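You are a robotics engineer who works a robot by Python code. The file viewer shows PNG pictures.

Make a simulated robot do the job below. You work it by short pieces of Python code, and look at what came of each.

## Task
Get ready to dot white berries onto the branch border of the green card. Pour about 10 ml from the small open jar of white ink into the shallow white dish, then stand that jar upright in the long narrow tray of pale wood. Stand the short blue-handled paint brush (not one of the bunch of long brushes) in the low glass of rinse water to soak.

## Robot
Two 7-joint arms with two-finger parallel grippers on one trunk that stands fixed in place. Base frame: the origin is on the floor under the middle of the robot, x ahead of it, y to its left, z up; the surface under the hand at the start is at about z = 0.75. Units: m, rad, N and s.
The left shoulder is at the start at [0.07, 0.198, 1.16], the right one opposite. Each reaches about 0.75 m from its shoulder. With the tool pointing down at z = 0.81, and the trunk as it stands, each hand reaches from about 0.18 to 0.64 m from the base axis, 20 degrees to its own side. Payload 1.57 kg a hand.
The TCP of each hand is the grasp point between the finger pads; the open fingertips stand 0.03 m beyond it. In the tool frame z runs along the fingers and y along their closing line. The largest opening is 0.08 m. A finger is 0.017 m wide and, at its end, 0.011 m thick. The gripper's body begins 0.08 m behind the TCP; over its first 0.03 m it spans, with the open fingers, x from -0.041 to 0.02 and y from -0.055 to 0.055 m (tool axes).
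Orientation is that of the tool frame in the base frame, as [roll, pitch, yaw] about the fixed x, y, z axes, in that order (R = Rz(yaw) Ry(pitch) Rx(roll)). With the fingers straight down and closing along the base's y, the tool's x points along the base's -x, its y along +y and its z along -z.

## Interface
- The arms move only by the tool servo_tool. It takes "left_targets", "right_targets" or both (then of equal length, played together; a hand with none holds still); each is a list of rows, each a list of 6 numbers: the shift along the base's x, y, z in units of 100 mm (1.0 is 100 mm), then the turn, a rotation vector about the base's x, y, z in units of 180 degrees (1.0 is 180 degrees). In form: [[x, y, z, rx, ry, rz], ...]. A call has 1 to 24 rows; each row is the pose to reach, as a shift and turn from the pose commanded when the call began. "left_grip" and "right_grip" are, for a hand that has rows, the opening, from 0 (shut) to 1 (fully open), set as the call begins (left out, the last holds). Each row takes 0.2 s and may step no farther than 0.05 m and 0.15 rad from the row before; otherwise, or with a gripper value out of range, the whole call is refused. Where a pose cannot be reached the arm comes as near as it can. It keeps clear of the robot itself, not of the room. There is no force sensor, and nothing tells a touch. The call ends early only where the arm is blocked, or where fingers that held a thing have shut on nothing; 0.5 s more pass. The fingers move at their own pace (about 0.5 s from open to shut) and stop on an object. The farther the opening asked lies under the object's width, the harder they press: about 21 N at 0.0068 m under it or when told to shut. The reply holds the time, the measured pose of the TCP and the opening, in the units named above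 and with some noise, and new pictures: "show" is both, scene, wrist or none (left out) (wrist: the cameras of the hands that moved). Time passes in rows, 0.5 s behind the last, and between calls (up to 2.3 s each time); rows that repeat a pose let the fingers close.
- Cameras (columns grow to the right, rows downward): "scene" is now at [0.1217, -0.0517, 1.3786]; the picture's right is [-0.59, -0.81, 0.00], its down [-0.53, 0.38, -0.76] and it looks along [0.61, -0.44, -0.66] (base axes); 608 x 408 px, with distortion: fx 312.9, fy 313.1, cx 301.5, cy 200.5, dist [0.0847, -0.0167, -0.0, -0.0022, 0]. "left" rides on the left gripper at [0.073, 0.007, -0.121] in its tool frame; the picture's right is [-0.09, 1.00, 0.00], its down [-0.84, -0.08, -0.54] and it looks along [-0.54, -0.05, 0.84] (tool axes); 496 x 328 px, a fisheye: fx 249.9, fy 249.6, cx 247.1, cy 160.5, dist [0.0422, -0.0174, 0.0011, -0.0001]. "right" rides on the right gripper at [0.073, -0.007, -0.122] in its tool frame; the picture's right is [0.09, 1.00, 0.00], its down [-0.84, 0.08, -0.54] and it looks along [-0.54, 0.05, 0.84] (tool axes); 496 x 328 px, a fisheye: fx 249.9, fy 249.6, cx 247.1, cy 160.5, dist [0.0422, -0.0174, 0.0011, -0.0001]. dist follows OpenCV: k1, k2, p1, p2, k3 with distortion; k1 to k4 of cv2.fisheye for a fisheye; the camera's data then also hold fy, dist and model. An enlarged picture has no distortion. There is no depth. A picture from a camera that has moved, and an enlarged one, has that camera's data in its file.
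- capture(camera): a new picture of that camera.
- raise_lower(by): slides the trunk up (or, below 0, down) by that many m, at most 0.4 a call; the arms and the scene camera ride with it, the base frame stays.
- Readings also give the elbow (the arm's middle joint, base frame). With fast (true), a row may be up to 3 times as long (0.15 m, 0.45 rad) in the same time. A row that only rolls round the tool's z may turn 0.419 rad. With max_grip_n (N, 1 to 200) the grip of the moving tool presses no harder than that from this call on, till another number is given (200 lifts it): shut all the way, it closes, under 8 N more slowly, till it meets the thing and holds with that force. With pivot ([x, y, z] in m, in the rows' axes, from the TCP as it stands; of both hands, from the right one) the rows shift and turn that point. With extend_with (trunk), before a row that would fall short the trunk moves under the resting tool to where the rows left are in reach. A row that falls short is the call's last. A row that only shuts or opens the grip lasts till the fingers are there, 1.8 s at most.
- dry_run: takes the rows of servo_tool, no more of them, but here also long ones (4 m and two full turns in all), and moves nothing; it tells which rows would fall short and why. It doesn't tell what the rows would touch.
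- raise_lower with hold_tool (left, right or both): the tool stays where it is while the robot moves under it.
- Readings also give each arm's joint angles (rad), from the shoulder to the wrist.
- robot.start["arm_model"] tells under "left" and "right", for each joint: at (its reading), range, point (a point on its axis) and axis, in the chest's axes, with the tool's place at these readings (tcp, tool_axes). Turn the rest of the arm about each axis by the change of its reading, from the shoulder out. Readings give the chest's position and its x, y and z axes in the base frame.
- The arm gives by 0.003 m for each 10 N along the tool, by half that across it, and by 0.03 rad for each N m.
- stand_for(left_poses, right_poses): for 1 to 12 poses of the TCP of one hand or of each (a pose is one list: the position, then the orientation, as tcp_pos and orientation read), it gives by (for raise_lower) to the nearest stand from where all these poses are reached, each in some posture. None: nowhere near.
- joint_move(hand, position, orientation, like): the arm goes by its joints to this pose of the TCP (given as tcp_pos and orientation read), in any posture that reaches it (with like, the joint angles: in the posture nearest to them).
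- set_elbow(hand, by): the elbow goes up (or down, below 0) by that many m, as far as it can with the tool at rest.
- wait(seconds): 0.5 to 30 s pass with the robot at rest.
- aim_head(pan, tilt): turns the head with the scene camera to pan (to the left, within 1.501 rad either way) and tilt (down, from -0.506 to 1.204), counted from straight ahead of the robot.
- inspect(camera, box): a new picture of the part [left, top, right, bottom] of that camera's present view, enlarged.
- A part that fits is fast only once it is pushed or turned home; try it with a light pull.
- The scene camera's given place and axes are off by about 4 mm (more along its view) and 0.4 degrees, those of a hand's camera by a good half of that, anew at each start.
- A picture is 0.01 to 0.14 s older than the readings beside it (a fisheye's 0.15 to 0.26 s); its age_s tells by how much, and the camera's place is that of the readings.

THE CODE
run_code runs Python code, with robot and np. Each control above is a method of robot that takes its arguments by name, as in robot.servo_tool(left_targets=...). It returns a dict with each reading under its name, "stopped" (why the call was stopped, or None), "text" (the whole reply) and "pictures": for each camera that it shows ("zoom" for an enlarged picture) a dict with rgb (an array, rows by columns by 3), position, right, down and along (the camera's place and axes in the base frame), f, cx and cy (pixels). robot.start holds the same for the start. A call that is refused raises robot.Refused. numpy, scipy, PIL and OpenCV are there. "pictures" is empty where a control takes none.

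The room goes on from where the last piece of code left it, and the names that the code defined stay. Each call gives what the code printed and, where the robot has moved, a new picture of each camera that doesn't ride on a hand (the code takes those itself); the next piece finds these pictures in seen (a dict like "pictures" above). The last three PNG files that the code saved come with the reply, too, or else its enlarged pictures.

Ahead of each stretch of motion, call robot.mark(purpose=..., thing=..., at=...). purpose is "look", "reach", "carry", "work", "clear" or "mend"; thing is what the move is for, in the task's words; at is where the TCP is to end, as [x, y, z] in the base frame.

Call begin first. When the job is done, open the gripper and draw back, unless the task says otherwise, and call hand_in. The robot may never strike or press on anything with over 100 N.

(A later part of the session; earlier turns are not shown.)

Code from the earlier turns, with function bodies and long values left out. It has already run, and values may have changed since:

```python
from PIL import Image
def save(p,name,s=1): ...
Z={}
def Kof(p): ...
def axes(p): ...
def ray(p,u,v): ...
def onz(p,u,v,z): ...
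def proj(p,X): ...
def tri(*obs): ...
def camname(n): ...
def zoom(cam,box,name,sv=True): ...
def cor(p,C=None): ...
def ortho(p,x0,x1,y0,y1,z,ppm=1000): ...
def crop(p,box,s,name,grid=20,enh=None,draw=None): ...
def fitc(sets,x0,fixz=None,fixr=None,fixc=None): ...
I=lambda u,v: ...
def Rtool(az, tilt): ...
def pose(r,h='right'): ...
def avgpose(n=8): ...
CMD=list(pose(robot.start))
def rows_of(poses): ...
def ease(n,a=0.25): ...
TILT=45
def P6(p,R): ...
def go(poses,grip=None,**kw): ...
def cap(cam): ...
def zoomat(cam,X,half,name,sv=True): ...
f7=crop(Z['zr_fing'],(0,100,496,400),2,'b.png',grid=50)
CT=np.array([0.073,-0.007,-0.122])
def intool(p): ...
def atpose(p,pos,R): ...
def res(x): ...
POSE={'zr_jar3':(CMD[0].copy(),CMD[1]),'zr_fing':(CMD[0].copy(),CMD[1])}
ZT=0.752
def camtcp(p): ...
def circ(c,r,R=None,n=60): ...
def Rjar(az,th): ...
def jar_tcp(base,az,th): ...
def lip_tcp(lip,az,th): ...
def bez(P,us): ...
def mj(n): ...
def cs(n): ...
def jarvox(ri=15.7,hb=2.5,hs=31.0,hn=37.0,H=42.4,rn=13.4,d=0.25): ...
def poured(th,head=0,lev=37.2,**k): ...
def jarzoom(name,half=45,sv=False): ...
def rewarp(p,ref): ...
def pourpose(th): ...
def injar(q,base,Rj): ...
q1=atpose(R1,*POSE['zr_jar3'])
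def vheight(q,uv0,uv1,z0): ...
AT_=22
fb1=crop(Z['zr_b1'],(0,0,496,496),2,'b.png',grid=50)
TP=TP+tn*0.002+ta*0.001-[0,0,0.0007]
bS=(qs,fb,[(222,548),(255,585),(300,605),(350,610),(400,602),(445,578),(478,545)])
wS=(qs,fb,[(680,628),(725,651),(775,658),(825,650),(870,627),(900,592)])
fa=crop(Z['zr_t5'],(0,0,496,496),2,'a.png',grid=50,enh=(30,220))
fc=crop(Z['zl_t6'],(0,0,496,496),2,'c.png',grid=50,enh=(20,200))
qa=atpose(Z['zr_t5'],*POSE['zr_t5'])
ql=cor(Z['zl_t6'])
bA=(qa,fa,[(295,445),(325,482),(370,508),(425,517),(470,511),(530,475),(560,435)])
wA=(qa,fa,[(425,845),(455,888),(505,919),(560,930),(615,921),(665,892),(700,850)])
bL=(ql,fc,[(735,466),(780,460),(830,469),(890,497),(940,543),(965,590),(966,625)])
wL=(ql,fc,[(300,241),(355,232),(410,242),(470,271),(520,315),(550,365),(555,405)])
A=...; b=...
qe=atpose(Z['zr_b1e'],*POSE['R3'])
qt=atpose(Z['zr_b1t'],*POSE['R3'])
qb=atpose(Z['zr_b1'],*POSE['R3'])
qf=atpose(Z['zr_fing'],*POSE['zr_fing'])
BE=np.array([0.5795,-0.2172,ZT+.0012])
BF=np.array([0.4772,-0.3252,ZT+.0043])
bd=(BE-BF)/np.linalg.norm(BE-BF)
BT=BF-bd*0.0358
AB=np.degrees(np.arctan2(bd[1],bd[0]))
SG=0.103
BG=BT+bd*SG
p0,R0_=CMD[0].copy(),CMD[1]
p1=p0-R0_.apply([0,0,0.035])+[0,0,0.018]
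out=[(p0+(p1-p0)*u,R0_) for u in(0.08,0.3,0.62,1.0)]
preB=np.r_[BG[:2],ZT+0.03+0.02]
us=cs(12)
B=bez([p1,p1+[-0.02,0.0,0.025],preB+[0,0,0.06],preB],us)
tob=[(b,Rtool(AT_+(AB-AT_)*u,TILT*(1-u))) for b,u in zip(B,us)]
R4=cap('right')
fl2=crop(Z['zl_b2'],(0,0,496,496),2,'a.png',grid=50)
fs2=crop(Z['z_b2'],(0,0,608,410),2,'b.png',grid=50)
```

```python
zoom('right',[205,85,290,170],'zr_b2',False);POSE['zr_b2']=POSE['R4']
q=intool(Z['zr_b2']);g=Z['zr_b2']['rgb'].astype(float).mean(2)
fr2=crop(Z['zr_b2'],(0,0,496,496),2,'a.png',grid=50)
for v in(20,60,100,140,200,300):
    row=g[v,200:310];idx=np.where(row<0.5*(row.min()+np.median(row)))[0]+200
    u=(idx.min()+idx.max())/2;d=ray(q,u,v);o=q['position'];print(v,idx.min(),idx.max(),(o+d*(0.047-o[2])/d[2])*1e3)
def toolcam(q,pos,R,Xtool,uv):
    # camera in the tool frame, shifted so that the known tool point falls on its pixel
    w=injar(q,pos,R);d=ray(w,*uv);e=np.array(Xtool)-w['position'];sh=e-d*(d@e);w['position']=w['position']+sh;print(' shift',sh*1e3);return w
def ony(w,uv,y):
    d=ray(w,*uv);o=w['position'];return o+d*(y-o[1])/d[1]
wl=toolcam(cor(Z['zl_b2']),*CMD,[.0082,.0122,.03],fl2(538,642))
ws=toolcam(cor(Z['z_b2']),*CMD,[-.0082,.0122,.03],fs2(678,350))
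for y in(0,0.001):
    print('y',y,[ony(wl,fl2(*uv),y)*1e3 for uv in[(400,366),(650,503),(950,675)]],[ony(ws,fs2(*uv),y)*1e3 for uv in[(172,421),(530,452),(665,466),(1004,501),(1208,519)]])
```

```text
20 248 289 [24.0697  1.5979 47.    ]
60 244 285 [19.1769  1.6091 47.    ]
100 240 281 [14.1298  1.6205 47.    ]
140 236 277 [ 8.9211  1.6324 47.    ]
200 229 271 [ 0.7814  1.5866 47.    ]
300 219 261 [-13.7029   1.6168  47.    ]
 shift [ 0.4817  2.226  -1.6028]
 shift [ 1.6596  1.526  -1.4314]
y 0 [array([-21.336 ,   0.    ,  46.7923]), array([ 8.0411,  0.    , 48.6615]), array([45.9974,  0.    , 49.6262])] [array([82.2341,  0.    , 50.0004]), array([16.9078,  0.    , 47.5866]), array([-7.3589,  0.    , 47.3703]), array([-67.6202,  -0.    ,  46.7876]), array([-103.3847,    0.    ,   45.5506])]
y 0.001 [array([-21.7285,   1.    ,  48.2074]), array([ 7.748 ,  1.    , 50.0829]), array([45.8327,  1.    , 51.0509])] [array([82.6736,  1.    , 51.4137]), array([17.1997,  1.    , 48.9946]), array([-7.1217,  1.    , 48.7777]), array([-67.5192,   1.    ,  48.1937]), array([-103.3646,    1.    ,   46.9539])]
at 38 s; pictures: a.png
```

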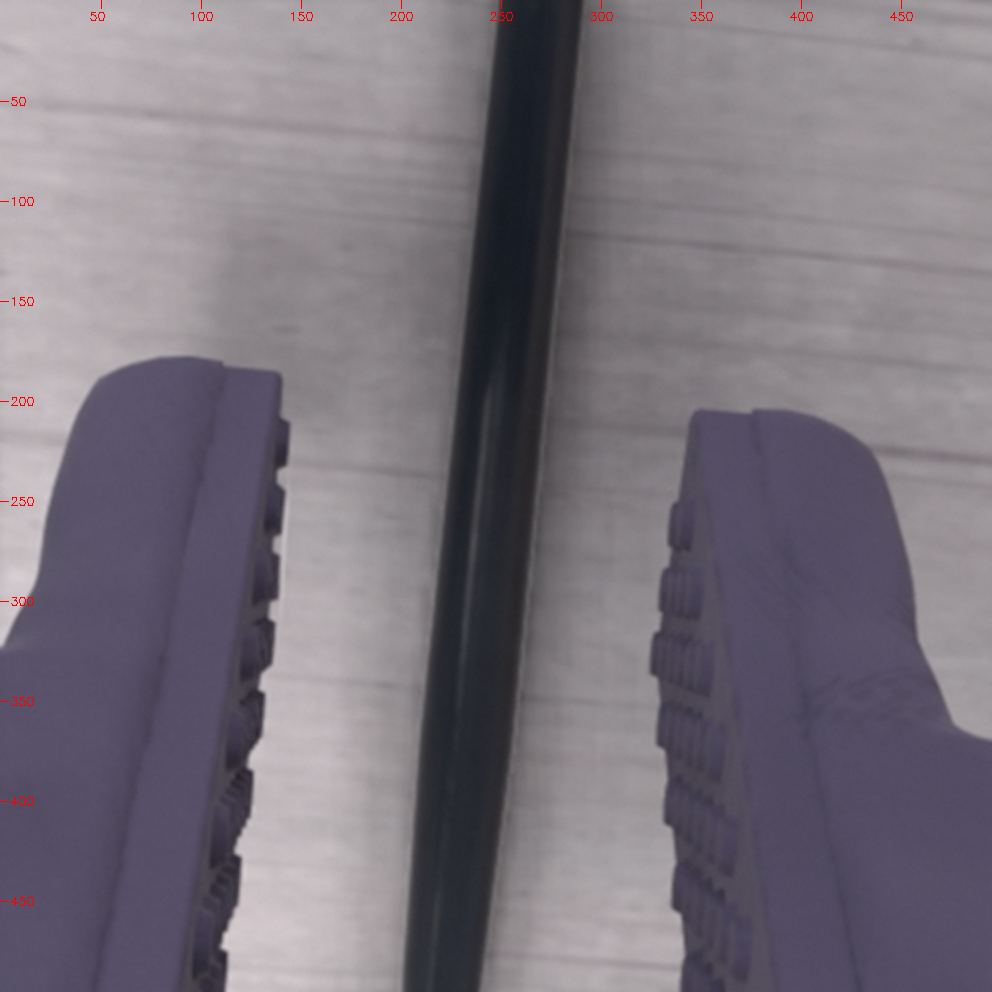

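```python
for uv in[(281,372),(693,409)]:
    d=ray(q,*fr2(*uv));o=q['position'];print((o+d*(0.03-o[2])/d[2])*1e3)
p0=CMD[0].copy();p1=p0+CMD[1].apply([0,0.0012,0.0215])
r=go([(p0+(p1-p0)*u,CMD[1]) for u in cs(6)])
zoomat('left',BG+[0,0,0.003],18,'zl_b3',False);fl3=crop(Z['zl_b3'],(0,0,496,496),2,'a.png',grid=50,enh=(10,190))
zoomat('scene',BG+[0,0,0.003],26,'z_b3',False);fs3=crop(Z['z_b3'],(0,0,608,410),2,'b.png',grid=50,enh=(10,190))
zoom('right',[205,85,290,170],'zr_b3',False);fr3=crop(Z['zr_b3'],(0,0,496,496),2,'c.png',grid=50,enh=(10,190))
```

```text
[  8.4971 -11.9373  30.    ]
[ 8.454  12.0864 30.    ]
t 39.2 stopped None pos [ 0.5234 -0.2768  0.7799] err mm [-0.8739  0.4482 -0.6   ] rot err [0.0039 0.0012 0.0045] w 0.022 q [1.028, 0.719, -1.159, 0.897, -1.906, 1.349, -0.686] elbow [0.2507, -0.3428, 1.0677] chest [0.003, -0.0005, 1.1598]
at 39 s; pictures: scene, a.png, b.png, c.png
```

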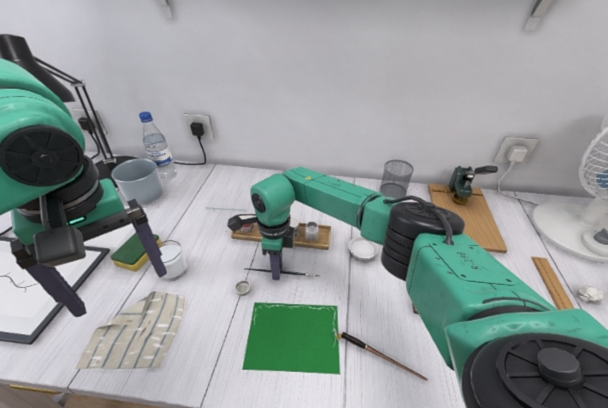

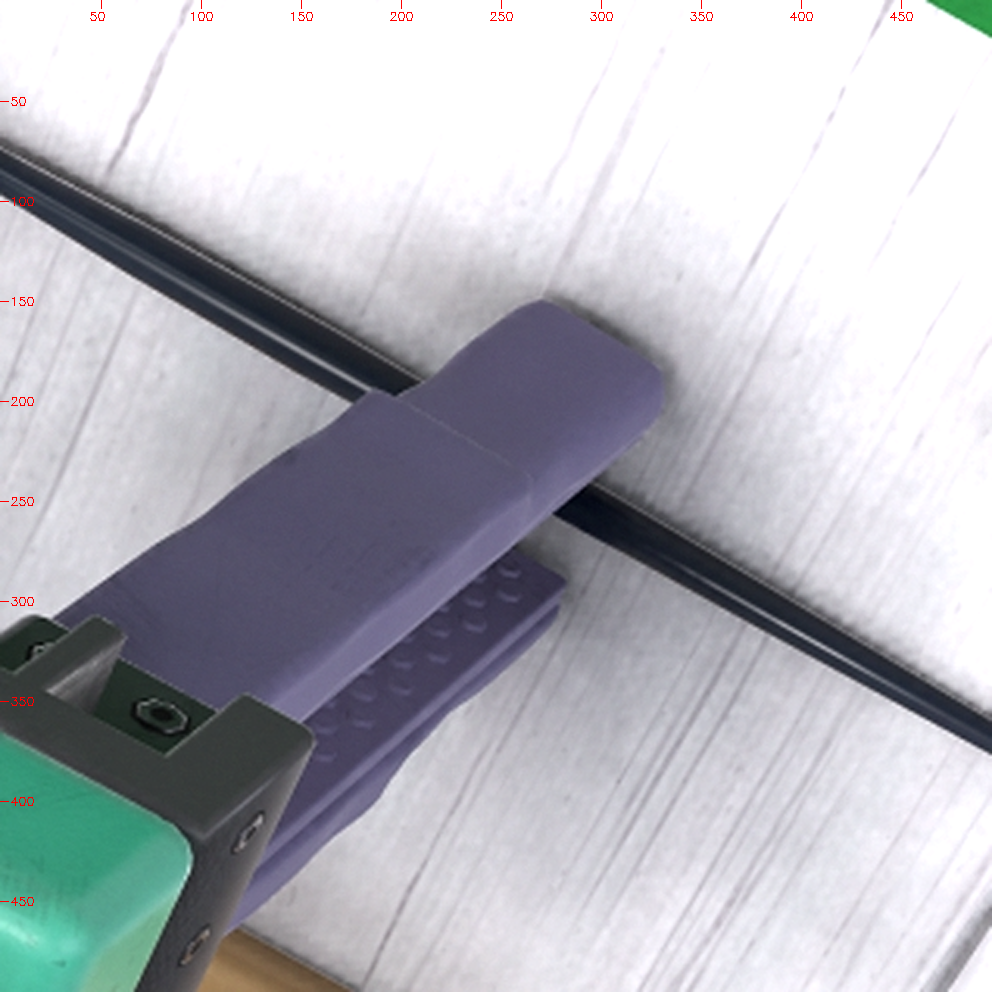

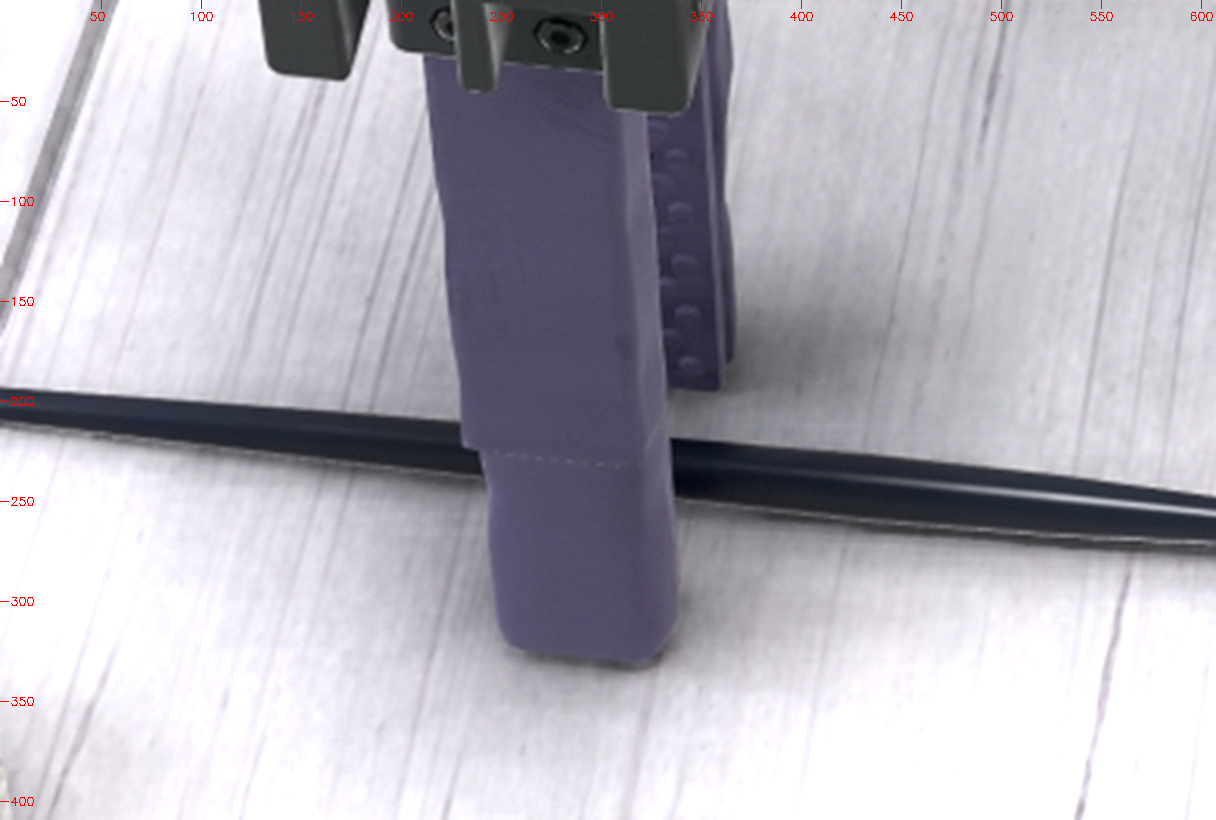

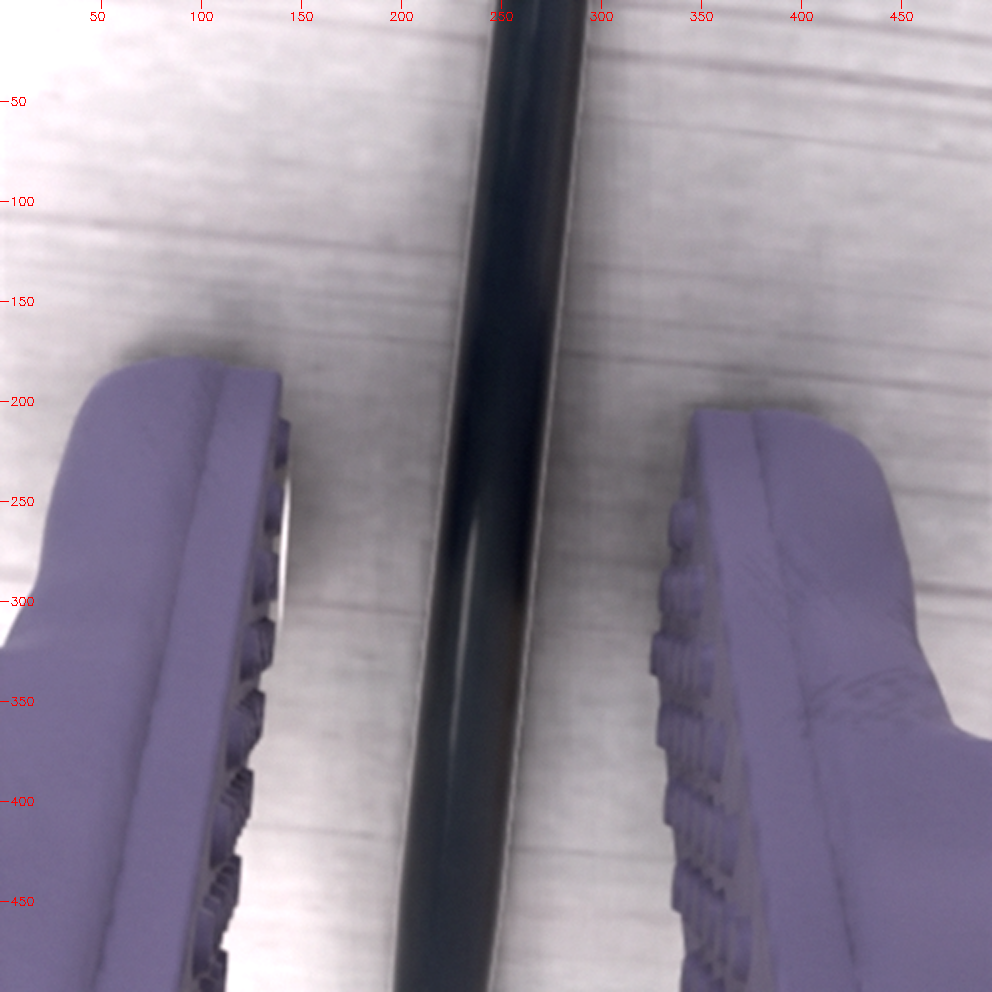

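```python
q=intool(Z['zr_b3'])
for uv in[(538,0),(503,380),(481,600),(449,900)]:
    d=ray(q,*fr3(*uv));o=q['position'];print((o+d*(0.028-o[2])/d[2])*1e3)
wl=toolcam(cor(Z['zl_b3']),*CMD,[.0082,.012,.03],fl3(567,580))
ws=toolcam(cor(Z['z_b3']),*CMD,[-.0082,.012,.03],fs3(720,390))
for y in(0,0.0006):
    print('y',y,[ony(wl,fl3(*uv),y)*1e3 for uv in[(350,367),(620,524)]],[ony(ws,fs3(*uv),y)*1e3 for uv in[(440,447),(700,469)]])
```

```text
[31.5891  0.6024 28.    ]
[10.0336  0.8077 28.    ]
[-4.0573  0.8383 28.    ]
[-25.5678   0.7576  28.    ]
 shift [ 0.9717  2.1569 -1.3761]
 shift [ 1.8586  1.6784 -1.5273]
y 0 [array([-22.0426,   0.    ,  28.4706]), array([10.707 ,  0.    , 28.9058])] [array([18.789 , -0.    , 28.2858]), array([-8.3428,  0.    , 27.1917])]
y 0.0006 [array([-22.2796,   0.6   ,  29.3218]), array([10.5362,  0.6   , 29.7578])] [array([18.9659,  0.6   , 29.1315]), array([-8.2026,  0.6   , 28.036 ])]
at 39 s; pictures: none, as the robot has not moved
```

```python
p1=CMD[0]+CMD[1].apply([0,0.0006,0.0013])
r=go([(p1,CMD[1])]*3,0.0,max_grip_n=7)
zoomat('left',BG+[0,0,0.003],18,'zl_b4',False);fl3=crop(Z['zl_b4'],(0,0,496,496),2,'a.png',grid=50,enh=(10,190))
zoomat('scene',BG+[0,0,0.003],48,'z_b4',False);fs3=crop(Z['z_b4'],(0,0,608,410),2,'b.png',grid=50,enh=(10,190))
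zoom('right',[205,85,290,170],'zr_b4',False);fr3=crop(Z['zr_b4'],(0,0,496,496),2,'c.png',grid=50,enh=(10,190))
R5=cap('right');POSE['R5']=(CMD[0].copy(),CMD[1]);print((camtcp(R5)-CMD[0])*1e3)
```

```text
t 40.4 stopped None pos [ 0.5246 -0.277   0.781 ] err mm [-0.1095  0.6608  1.8   ] rot err [0.0032 0.0005 0.0045] w 0.0057 q [1.03, 0.712, -1.159, 0.885, -1.908, 1.346, -0.691] elbow [0.2512, -0.3433, 1.0675] chest [0.003, -0.0005, 1.1599]
[-0.3287 -0.1514  0.6   ]
at 40 s; pictures: scene, a.png, b.png, c.png
```

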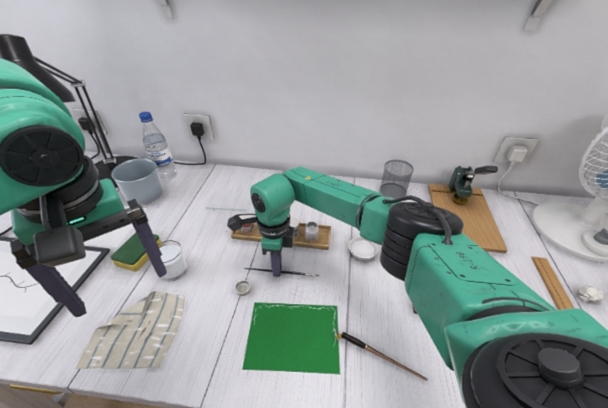

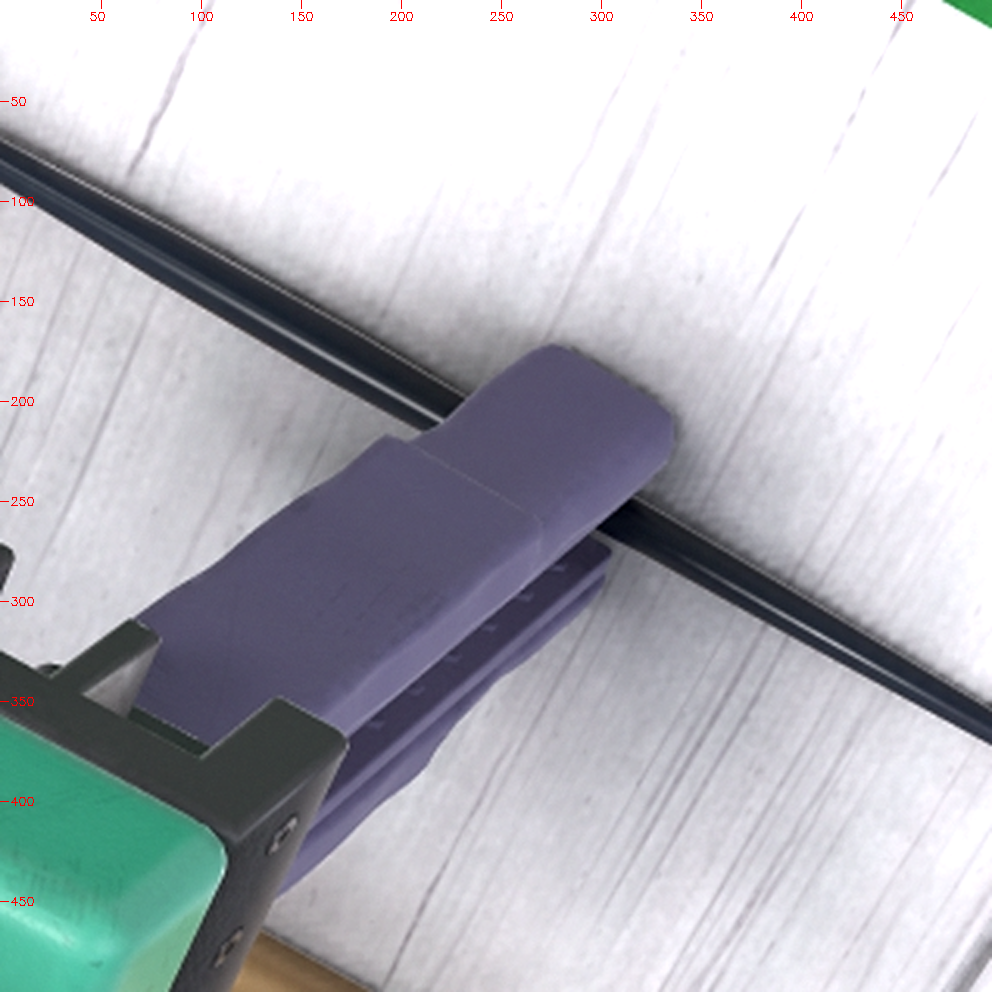

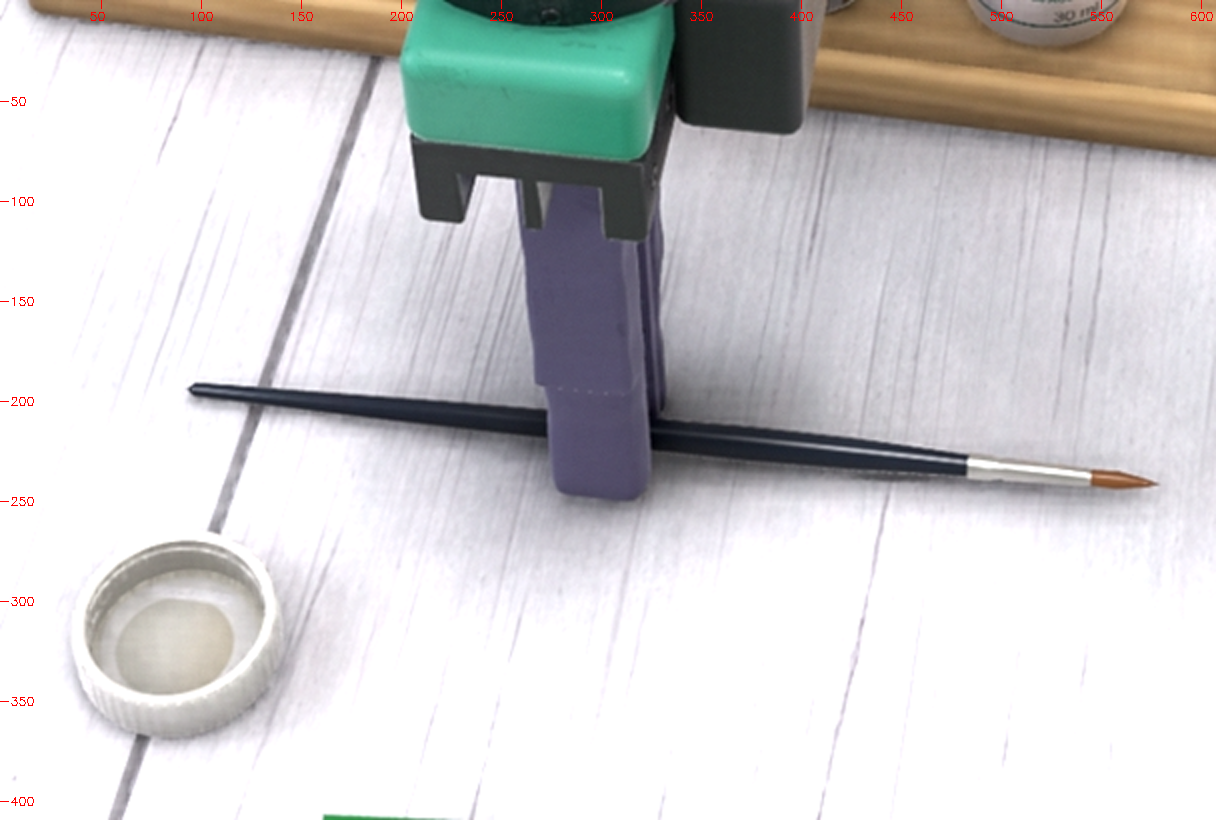

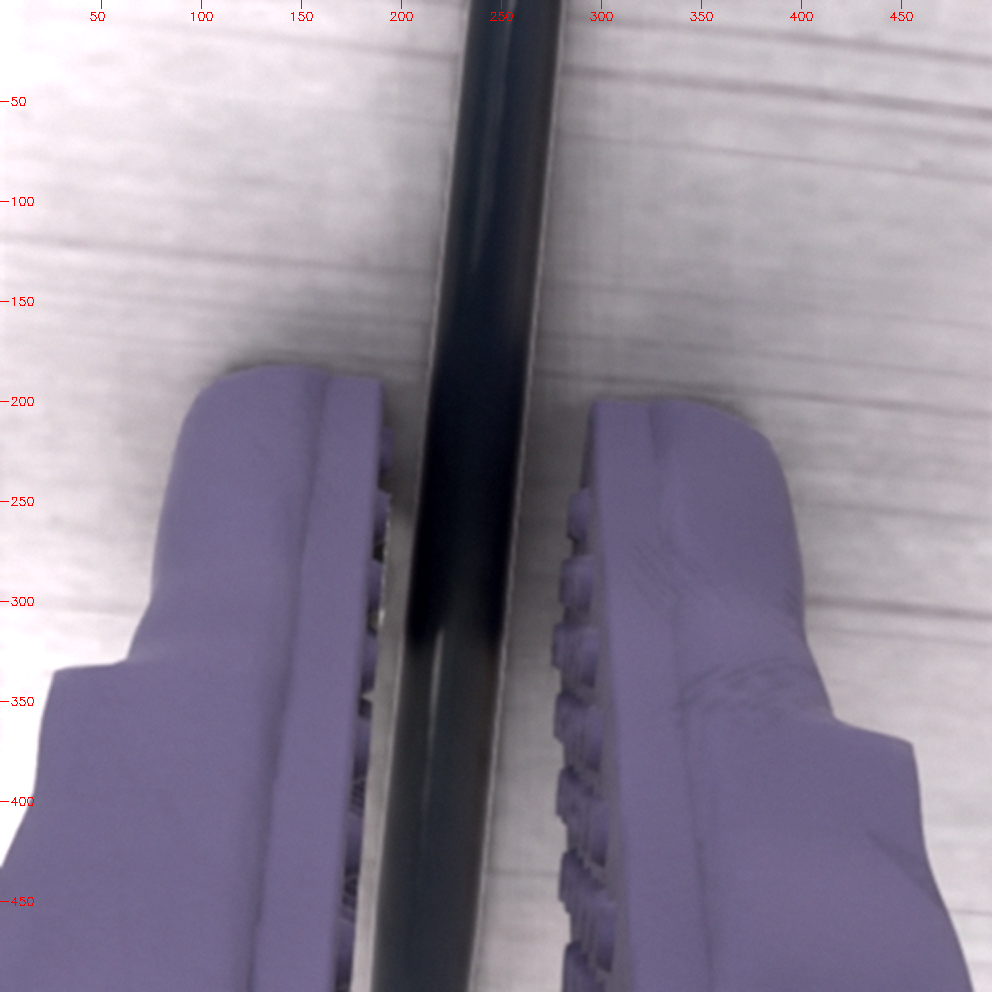

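```python
GC=np.array([0.675,-0.083,0.818]);AG=30
robot.mark(purpose='carry',thing='short blue-handled paint brush, into the low glass of rinse water',at=[0.692,-0.073,0.858])
p0=CMD[0].copy()
r=go([(p0+[0,0,d],CMD[1]) for d in(0.0003,0.002,0.007,0.015)],0.0,max_grip_n=10)
zoomat('left',BG+[0,0,0.015],18,'zl_b5',False);fl3=crop(Z['zl_b5'],(0,0,496,496),2,'a.png',grid=50,enh=(10,190))
zoomat('scene',BG+[0,0,0.015],48,'z_b5',False);fs3=crop(Z['z_b5'],(0,0,608,410),2,'b.png',grid=50,enh=(10,220))
zoom('right',[205,85,290,170],'zr_b5',False);zoom('right',[210,185,265,245],'zr_b5t',False)
Image.fromarray(np.hstack([Z[k]['rgb'] for k in('zr_b5','zr_b5t')])).save('c.png')
R5=cap('right');POSE['R5']=(CMD[0].copy(),CMD[1])
```

```text
t 41.8 stopped None pos [ 0.525  -0.2777  0.7971] err mm [ 0.2905 -0.0392  2.9   ] rot err [0.0053 0.0027 0.0045] w 0.0047 q [1.049, 0.74, -1.155, 0.932, -1.901, 1.382, -0.674] elbow [0.2498, -0.3465, 1.0705] chest [0.0031, -0.0006, 1.1598]
at 42 s; pictures: scene, a.png, b.png, c.png
```

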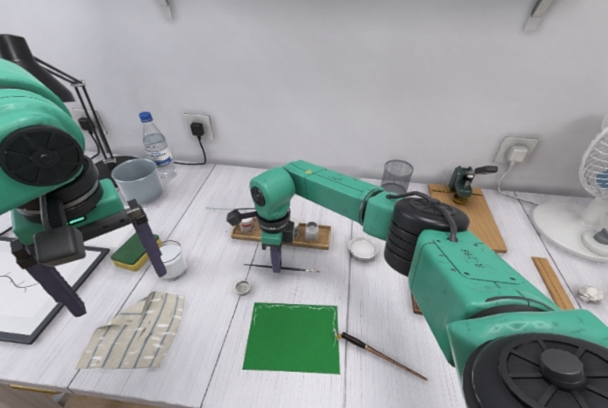

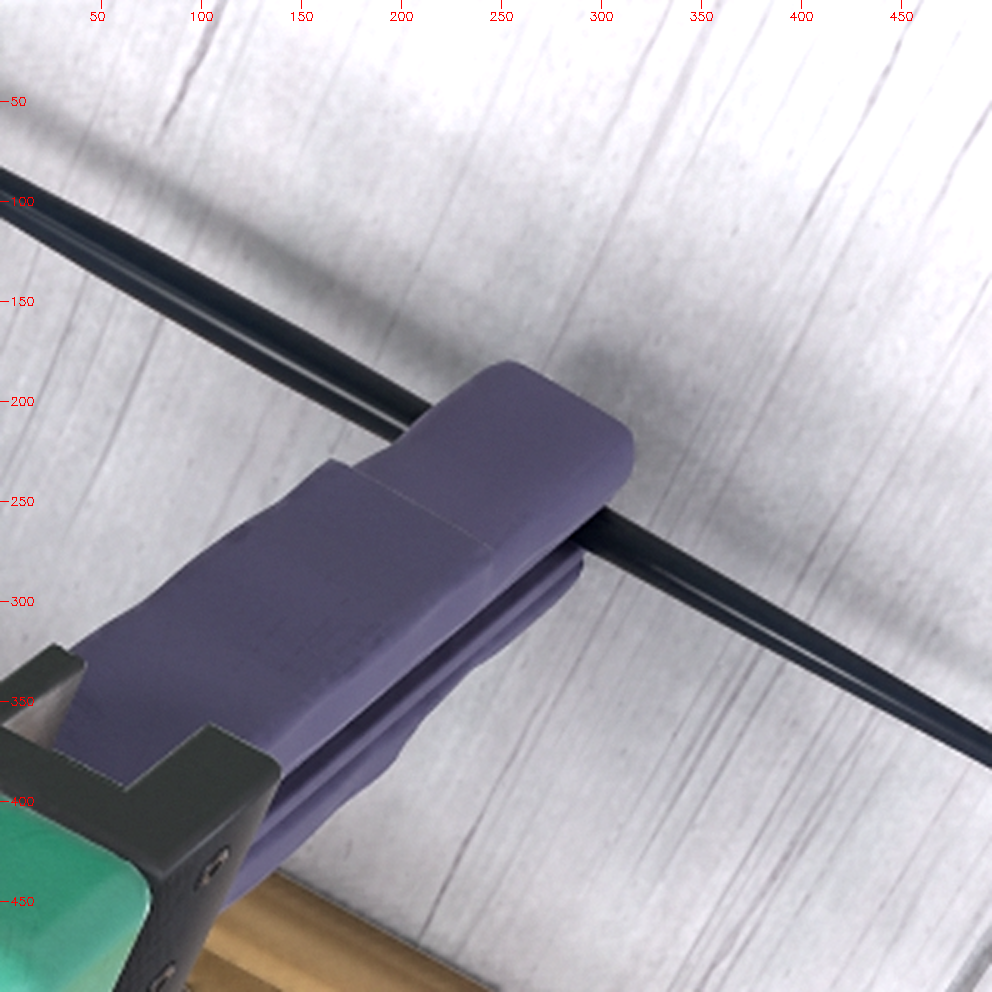

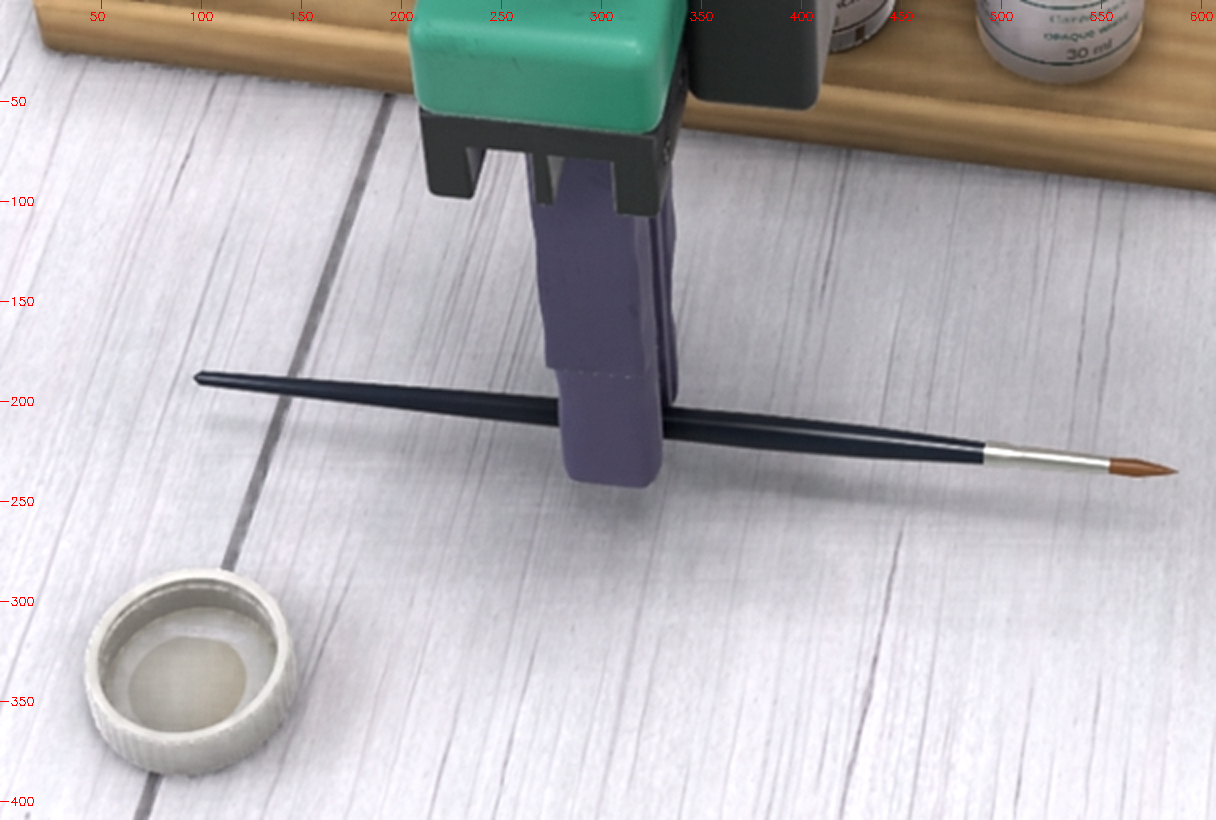

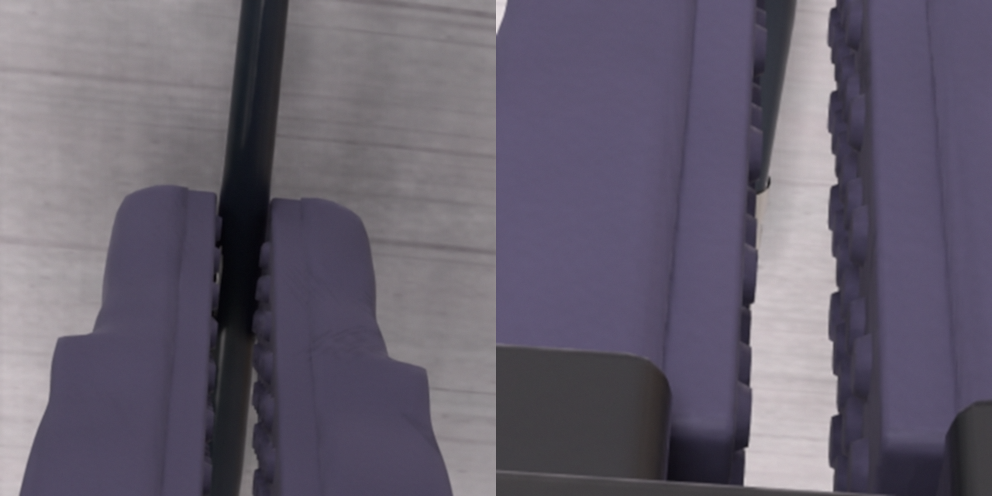

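```python
TT=np.array([-0.1035,0,0.0255]);TE=np.array([0.082,0,0.030])
def tip_tcp(tip,az,tilt):
    R=Rtool(az,tilt);return np.array(tip)-R.apply(TT),R
hg=np.array([np.cos(np.radians(AG)),np.sin(np.radians(AG)),0])
pe,Re=tip_tcp(GC+hg*0.003+[0,0,0.014],AG,60)
p0=CMD[0].copy();us=cs(18)
B=bez([p0,p0+[0.0,0.0,0.12],pe+[-0.05,-0.06,0.05],pe],us)
ps=[(b,Rtool(AB+(AG-AB)*u,60*(3*u*u-2*u**3)*0.5+30*u)) for b,u in zip(B,us)]
tips=np.array([p+R.apply(TT) for p,R in ps]);print(np.c_[tips,np.linalg.norm(tips[:,:2]-GC[:2],axis=1)])
fin=tip_tcp(np.r_[GC[:2],0.76]-hg*0.022,AG,52)
print(robot.dry_run(right_targets=rows_of(ps+[fin]))['text'])
```

```text
[[ 0.4535 -0.3525  0.771   0.3489]
 [ 0.4535 -0.3514  0.7776  0.348 ]
 [ 0.4546 -0.3486  0.7881  0.3451]
 [ 0.4579 -0.3426  0.801   0.3385]
 [ 0.4645 -0.3324  0.8149  0.3263]
 [ 0.4754 -0.3171  0.8279  0.3076]
 [ 0.4906 -0.2969  0.8388  0.2824]
 [ 0.5099 -0.2726  0.8469  0.2515]
 [ 0.5323 -0.2454  0.8524  0.2162]
 [ 0.5567 -0.2166  0.8556  0.1785]
 [ 0.5818 -0.188   0.8567  0.1404]
 [ 0.606  -0.161   0.8559  0.1041]
 [ 0.6278 -0.1368  0.8533  0.0716]
 [ 0.6462 -0.1165  0.8488  0.0442]
 [ 0.6604 -0.1008  0.8433  0.023 ]
 [ 0.6702 -0.0898  0.8377  0.0083]
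 [ 0.6758 -0.0835  0.8335  0.001 ]
 [ 0.6776 -0.0815  0.832   0.003 ]]
every row is in reach
at 42 s; pictures: scene
```

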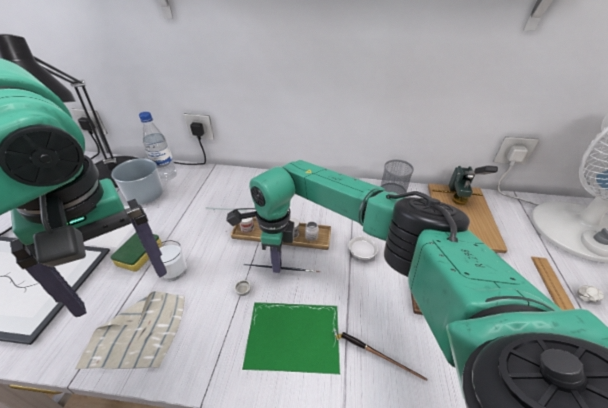

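```python
r=go(ps)
R6=cap('right');save(R6,'r6.png',2);POSE['R6']=(CMD[0].copy(),CMD[1])
zoomat('left',GC+[0,0,0.0],36,'zl_g1',False);fl=crop(Z['zl_g1'],(0,0,496,496),2,'a.png',grid=50)
zoomat('scene',GC+[0.02,0,0.04],70,'z_g1',False);fs=crop(Z['z_g1'],(0,0,608,410),2,'b.png',grid=50)
```

```text
t 43.7 stopped stopped in row 8 (right hand): the held thing left the tool; the commanded pose is now the measured one pos [ 0.567  -0.2266  0.9065] err mm [-136.2899 -159.9332  -27.8836] rot err [-0.3964  0.5661  0.1749] w 0.0 q [1.089, 0.852, -1.004, 1.19, -1.766, 1.304, -0.482] elbow [0.2367, -0.3692, 1.0888] chest [0.0028, -0.0005, 1.1598]
at 44 s; pictures: scene, r6.png, a.png, b.png
```

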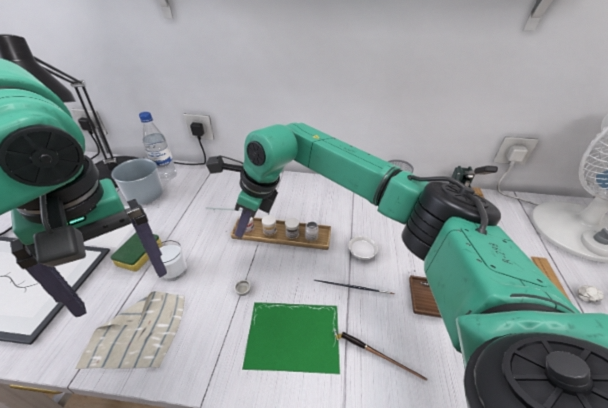

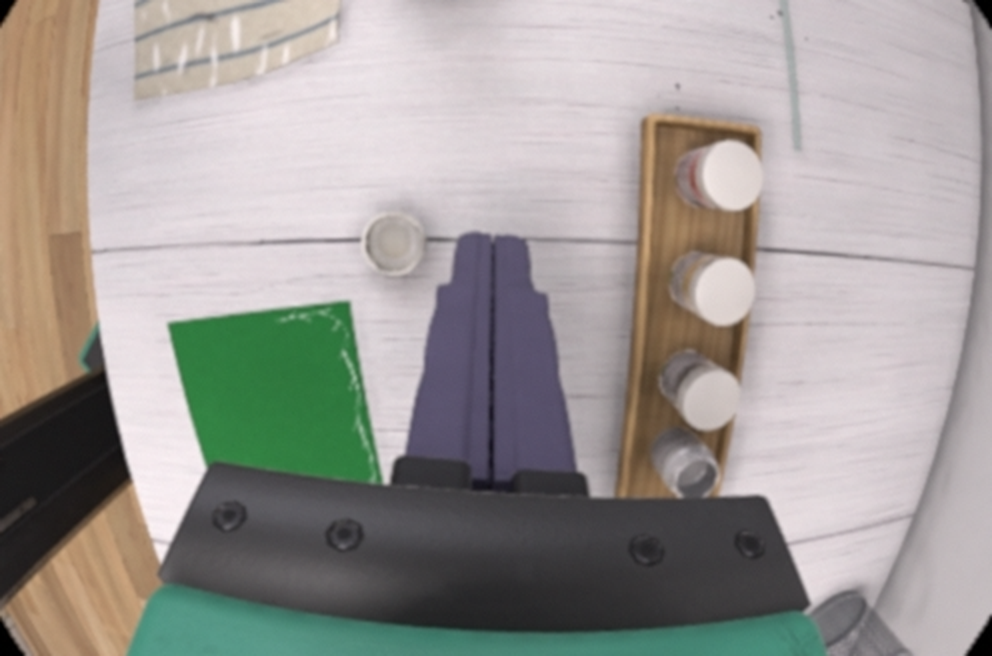

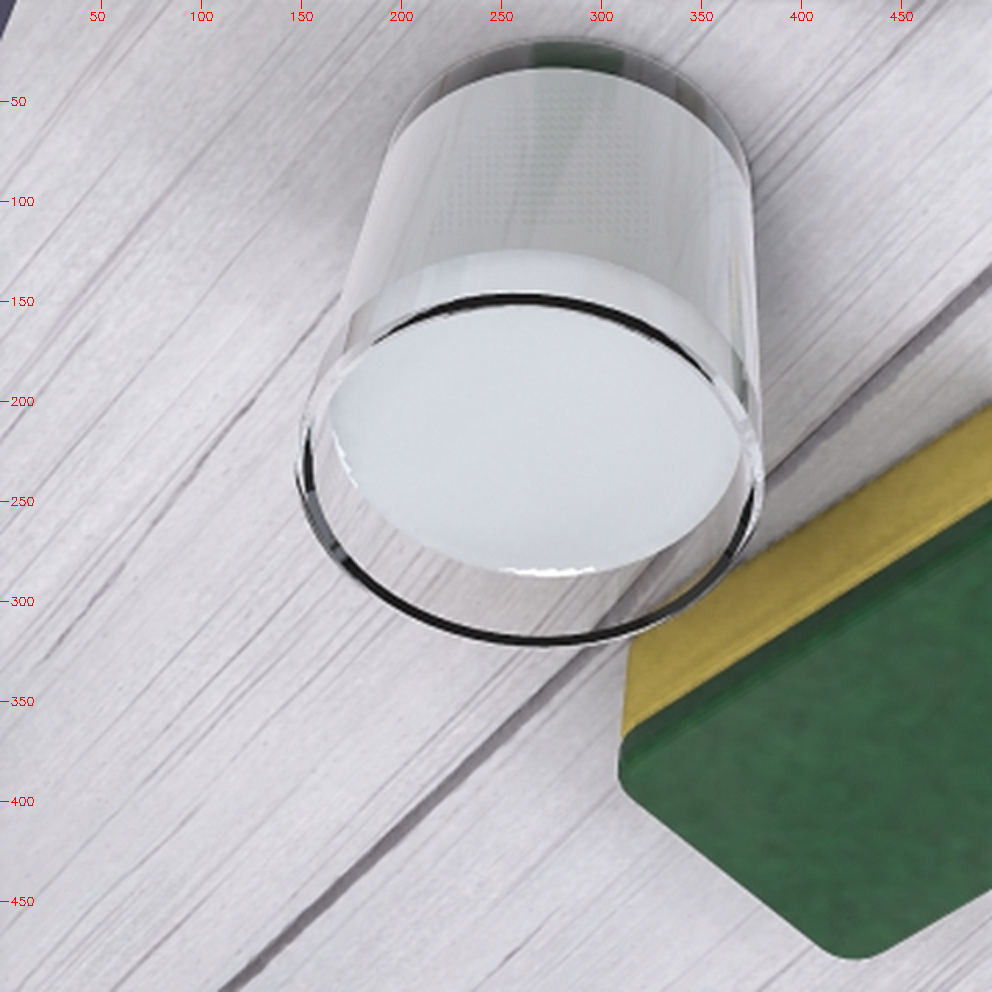

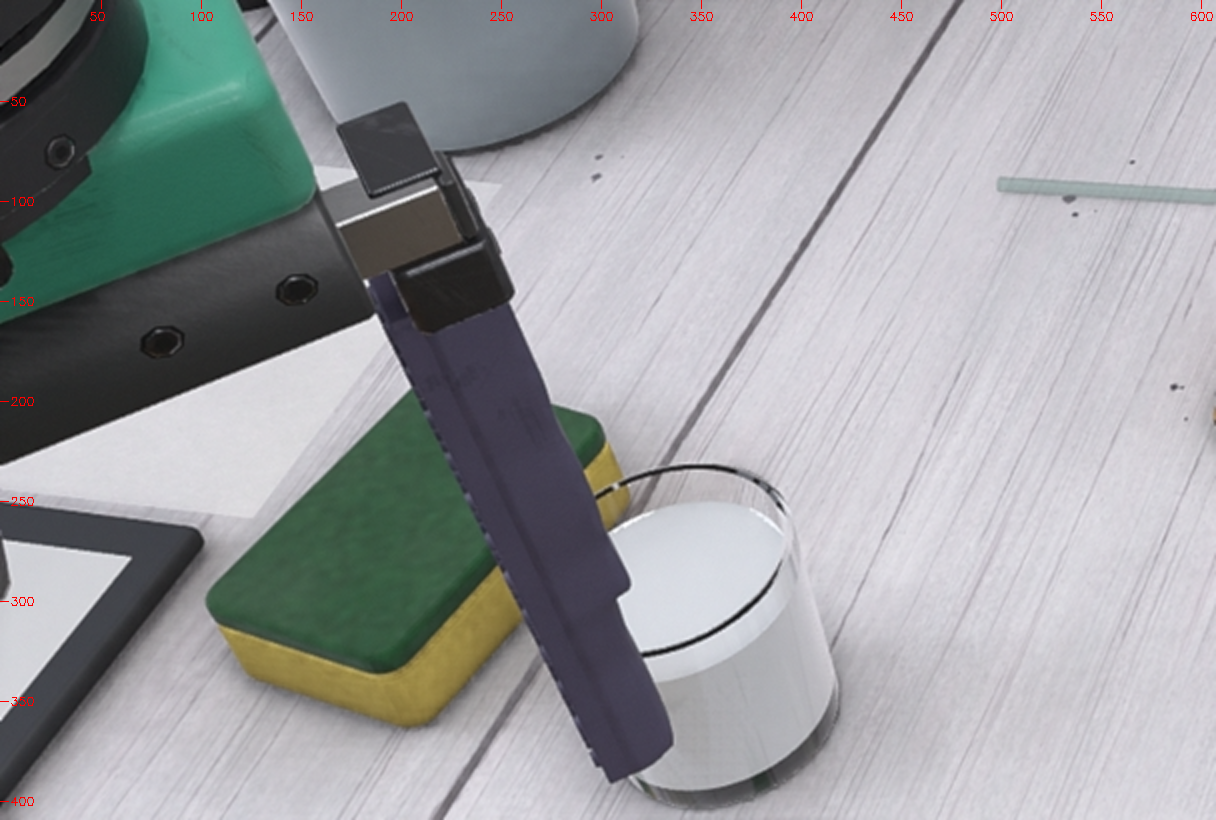

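```python
print(r['text'])
POSE['R6']=None
pm,Rm=pose(r);pc=R6['position']-Rm.apply(CT);print(pm,pc)
CMD[0],CMD[1]=(pm+pc)/2,Rm
wl=toolcam(cor(Z['zl_b5']),*POSE['R5'],[.0082,.0035,.03],fl3(584,549))
print([ony(wl,fl3(*uv),0)*1e3 for uv in[(10,197),(380,405),(620,544),(980,743)]])
# body motion between the left pictures, warped to one frame
ims=[rewarp(Z[k],Z['zl_b4']) for k in('zl_b2','zl_b3','zl_b4','zl_b5')]
for k,uv in(('zl_b2',(176,781)),('zl_b3',(246,695)),('zl_b4',(279,699)),('zl_b5',(211,725))):
    w=dict(Z[k]);[w.__setitem__(a,Z['zl_b4'][a]) for a in('position','right','down','along')]
    w=injar(cor(w),np.array([0.5247,-0.2777,0.7792]),POSE['R5'][1]);print(k,ony(w,fl3(*uv),-0.04)*1e3)
zoom('scene',[300,250,410,324],'z_c1',False);fs=crop(Z['z_c1'],(0,0,608,410),2,'a.png',grid=50)
zoomat('left',[0.40,-0.40,0.753],42,'zl_c1',False);fl=crop(Z['zl_c1'],(0,0,496,496),2,'b.png',grid=50)
zoom('scene',[225,205,445,350],'z_c2')
```

```text
t: 43.7
left_tcp_pos: [0.4438, -0.0104, 1.0506]
left_orientation: [3.141, -0.002, -3.142]
left_grip_width: 0.08
left_joint angles: [1.806, 0.33, -1.489, 1.702, 1.812, -1.696, 1.396]
left_elbow: [0.3067, 0.2494, 1.2164]
right_tcp_pos: [0.567, -0.2266, 0.9065]
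right_orientation: [-3.139, -0.357, 0.704]
right_grip_width: 0.0
right_joint angles: [1.089, 0.852, -1.004, 1.19, -1.766, 1.304, -0.482]
right_elbow: [0.2367, -0.3692, 1.0888]
right joints allow a turn about the tool's z of: [3.491, -2.443]
trunk travel left (down, up): [-0.734, 0.206]
chest position: [0.0028, -0.0005, 1.1598]
chest axes: [[1.0, 0.0, -0.0029], [0.0, 1.0, 0.0009], [0.0029, -0.0009, 1.0]]
head pan, tilt: [-0.628, 0.712]
stopped in row 8 (right hand): the held thing left the tool; the commanded pose is now the measured one
[ 0.567  -0.2266  0.9065] [ 0.5689 -0.227   0.9046]
 shift [ 0.7225  0.3375 -0.0968]
[array([-58.0866,   0.    ,  28.4427]), array([-17.1234,   0.    ,  29.5999]), array([11.3855,  0.    , 29.694 ]), array([55.9316,  0.    , 31.5366])]
zl_b2 [ 10.4198 -40.     -97.2585]
zl_b3 [ 10.496  -40.     -78.1816]
zl_b4 [ 11.4248 -40.     -77.6375]
zl_b5 [ 10.8157 -40.     -93.503 ]
at 44 s; pictures: a.png, b.png, z_c2.png
```

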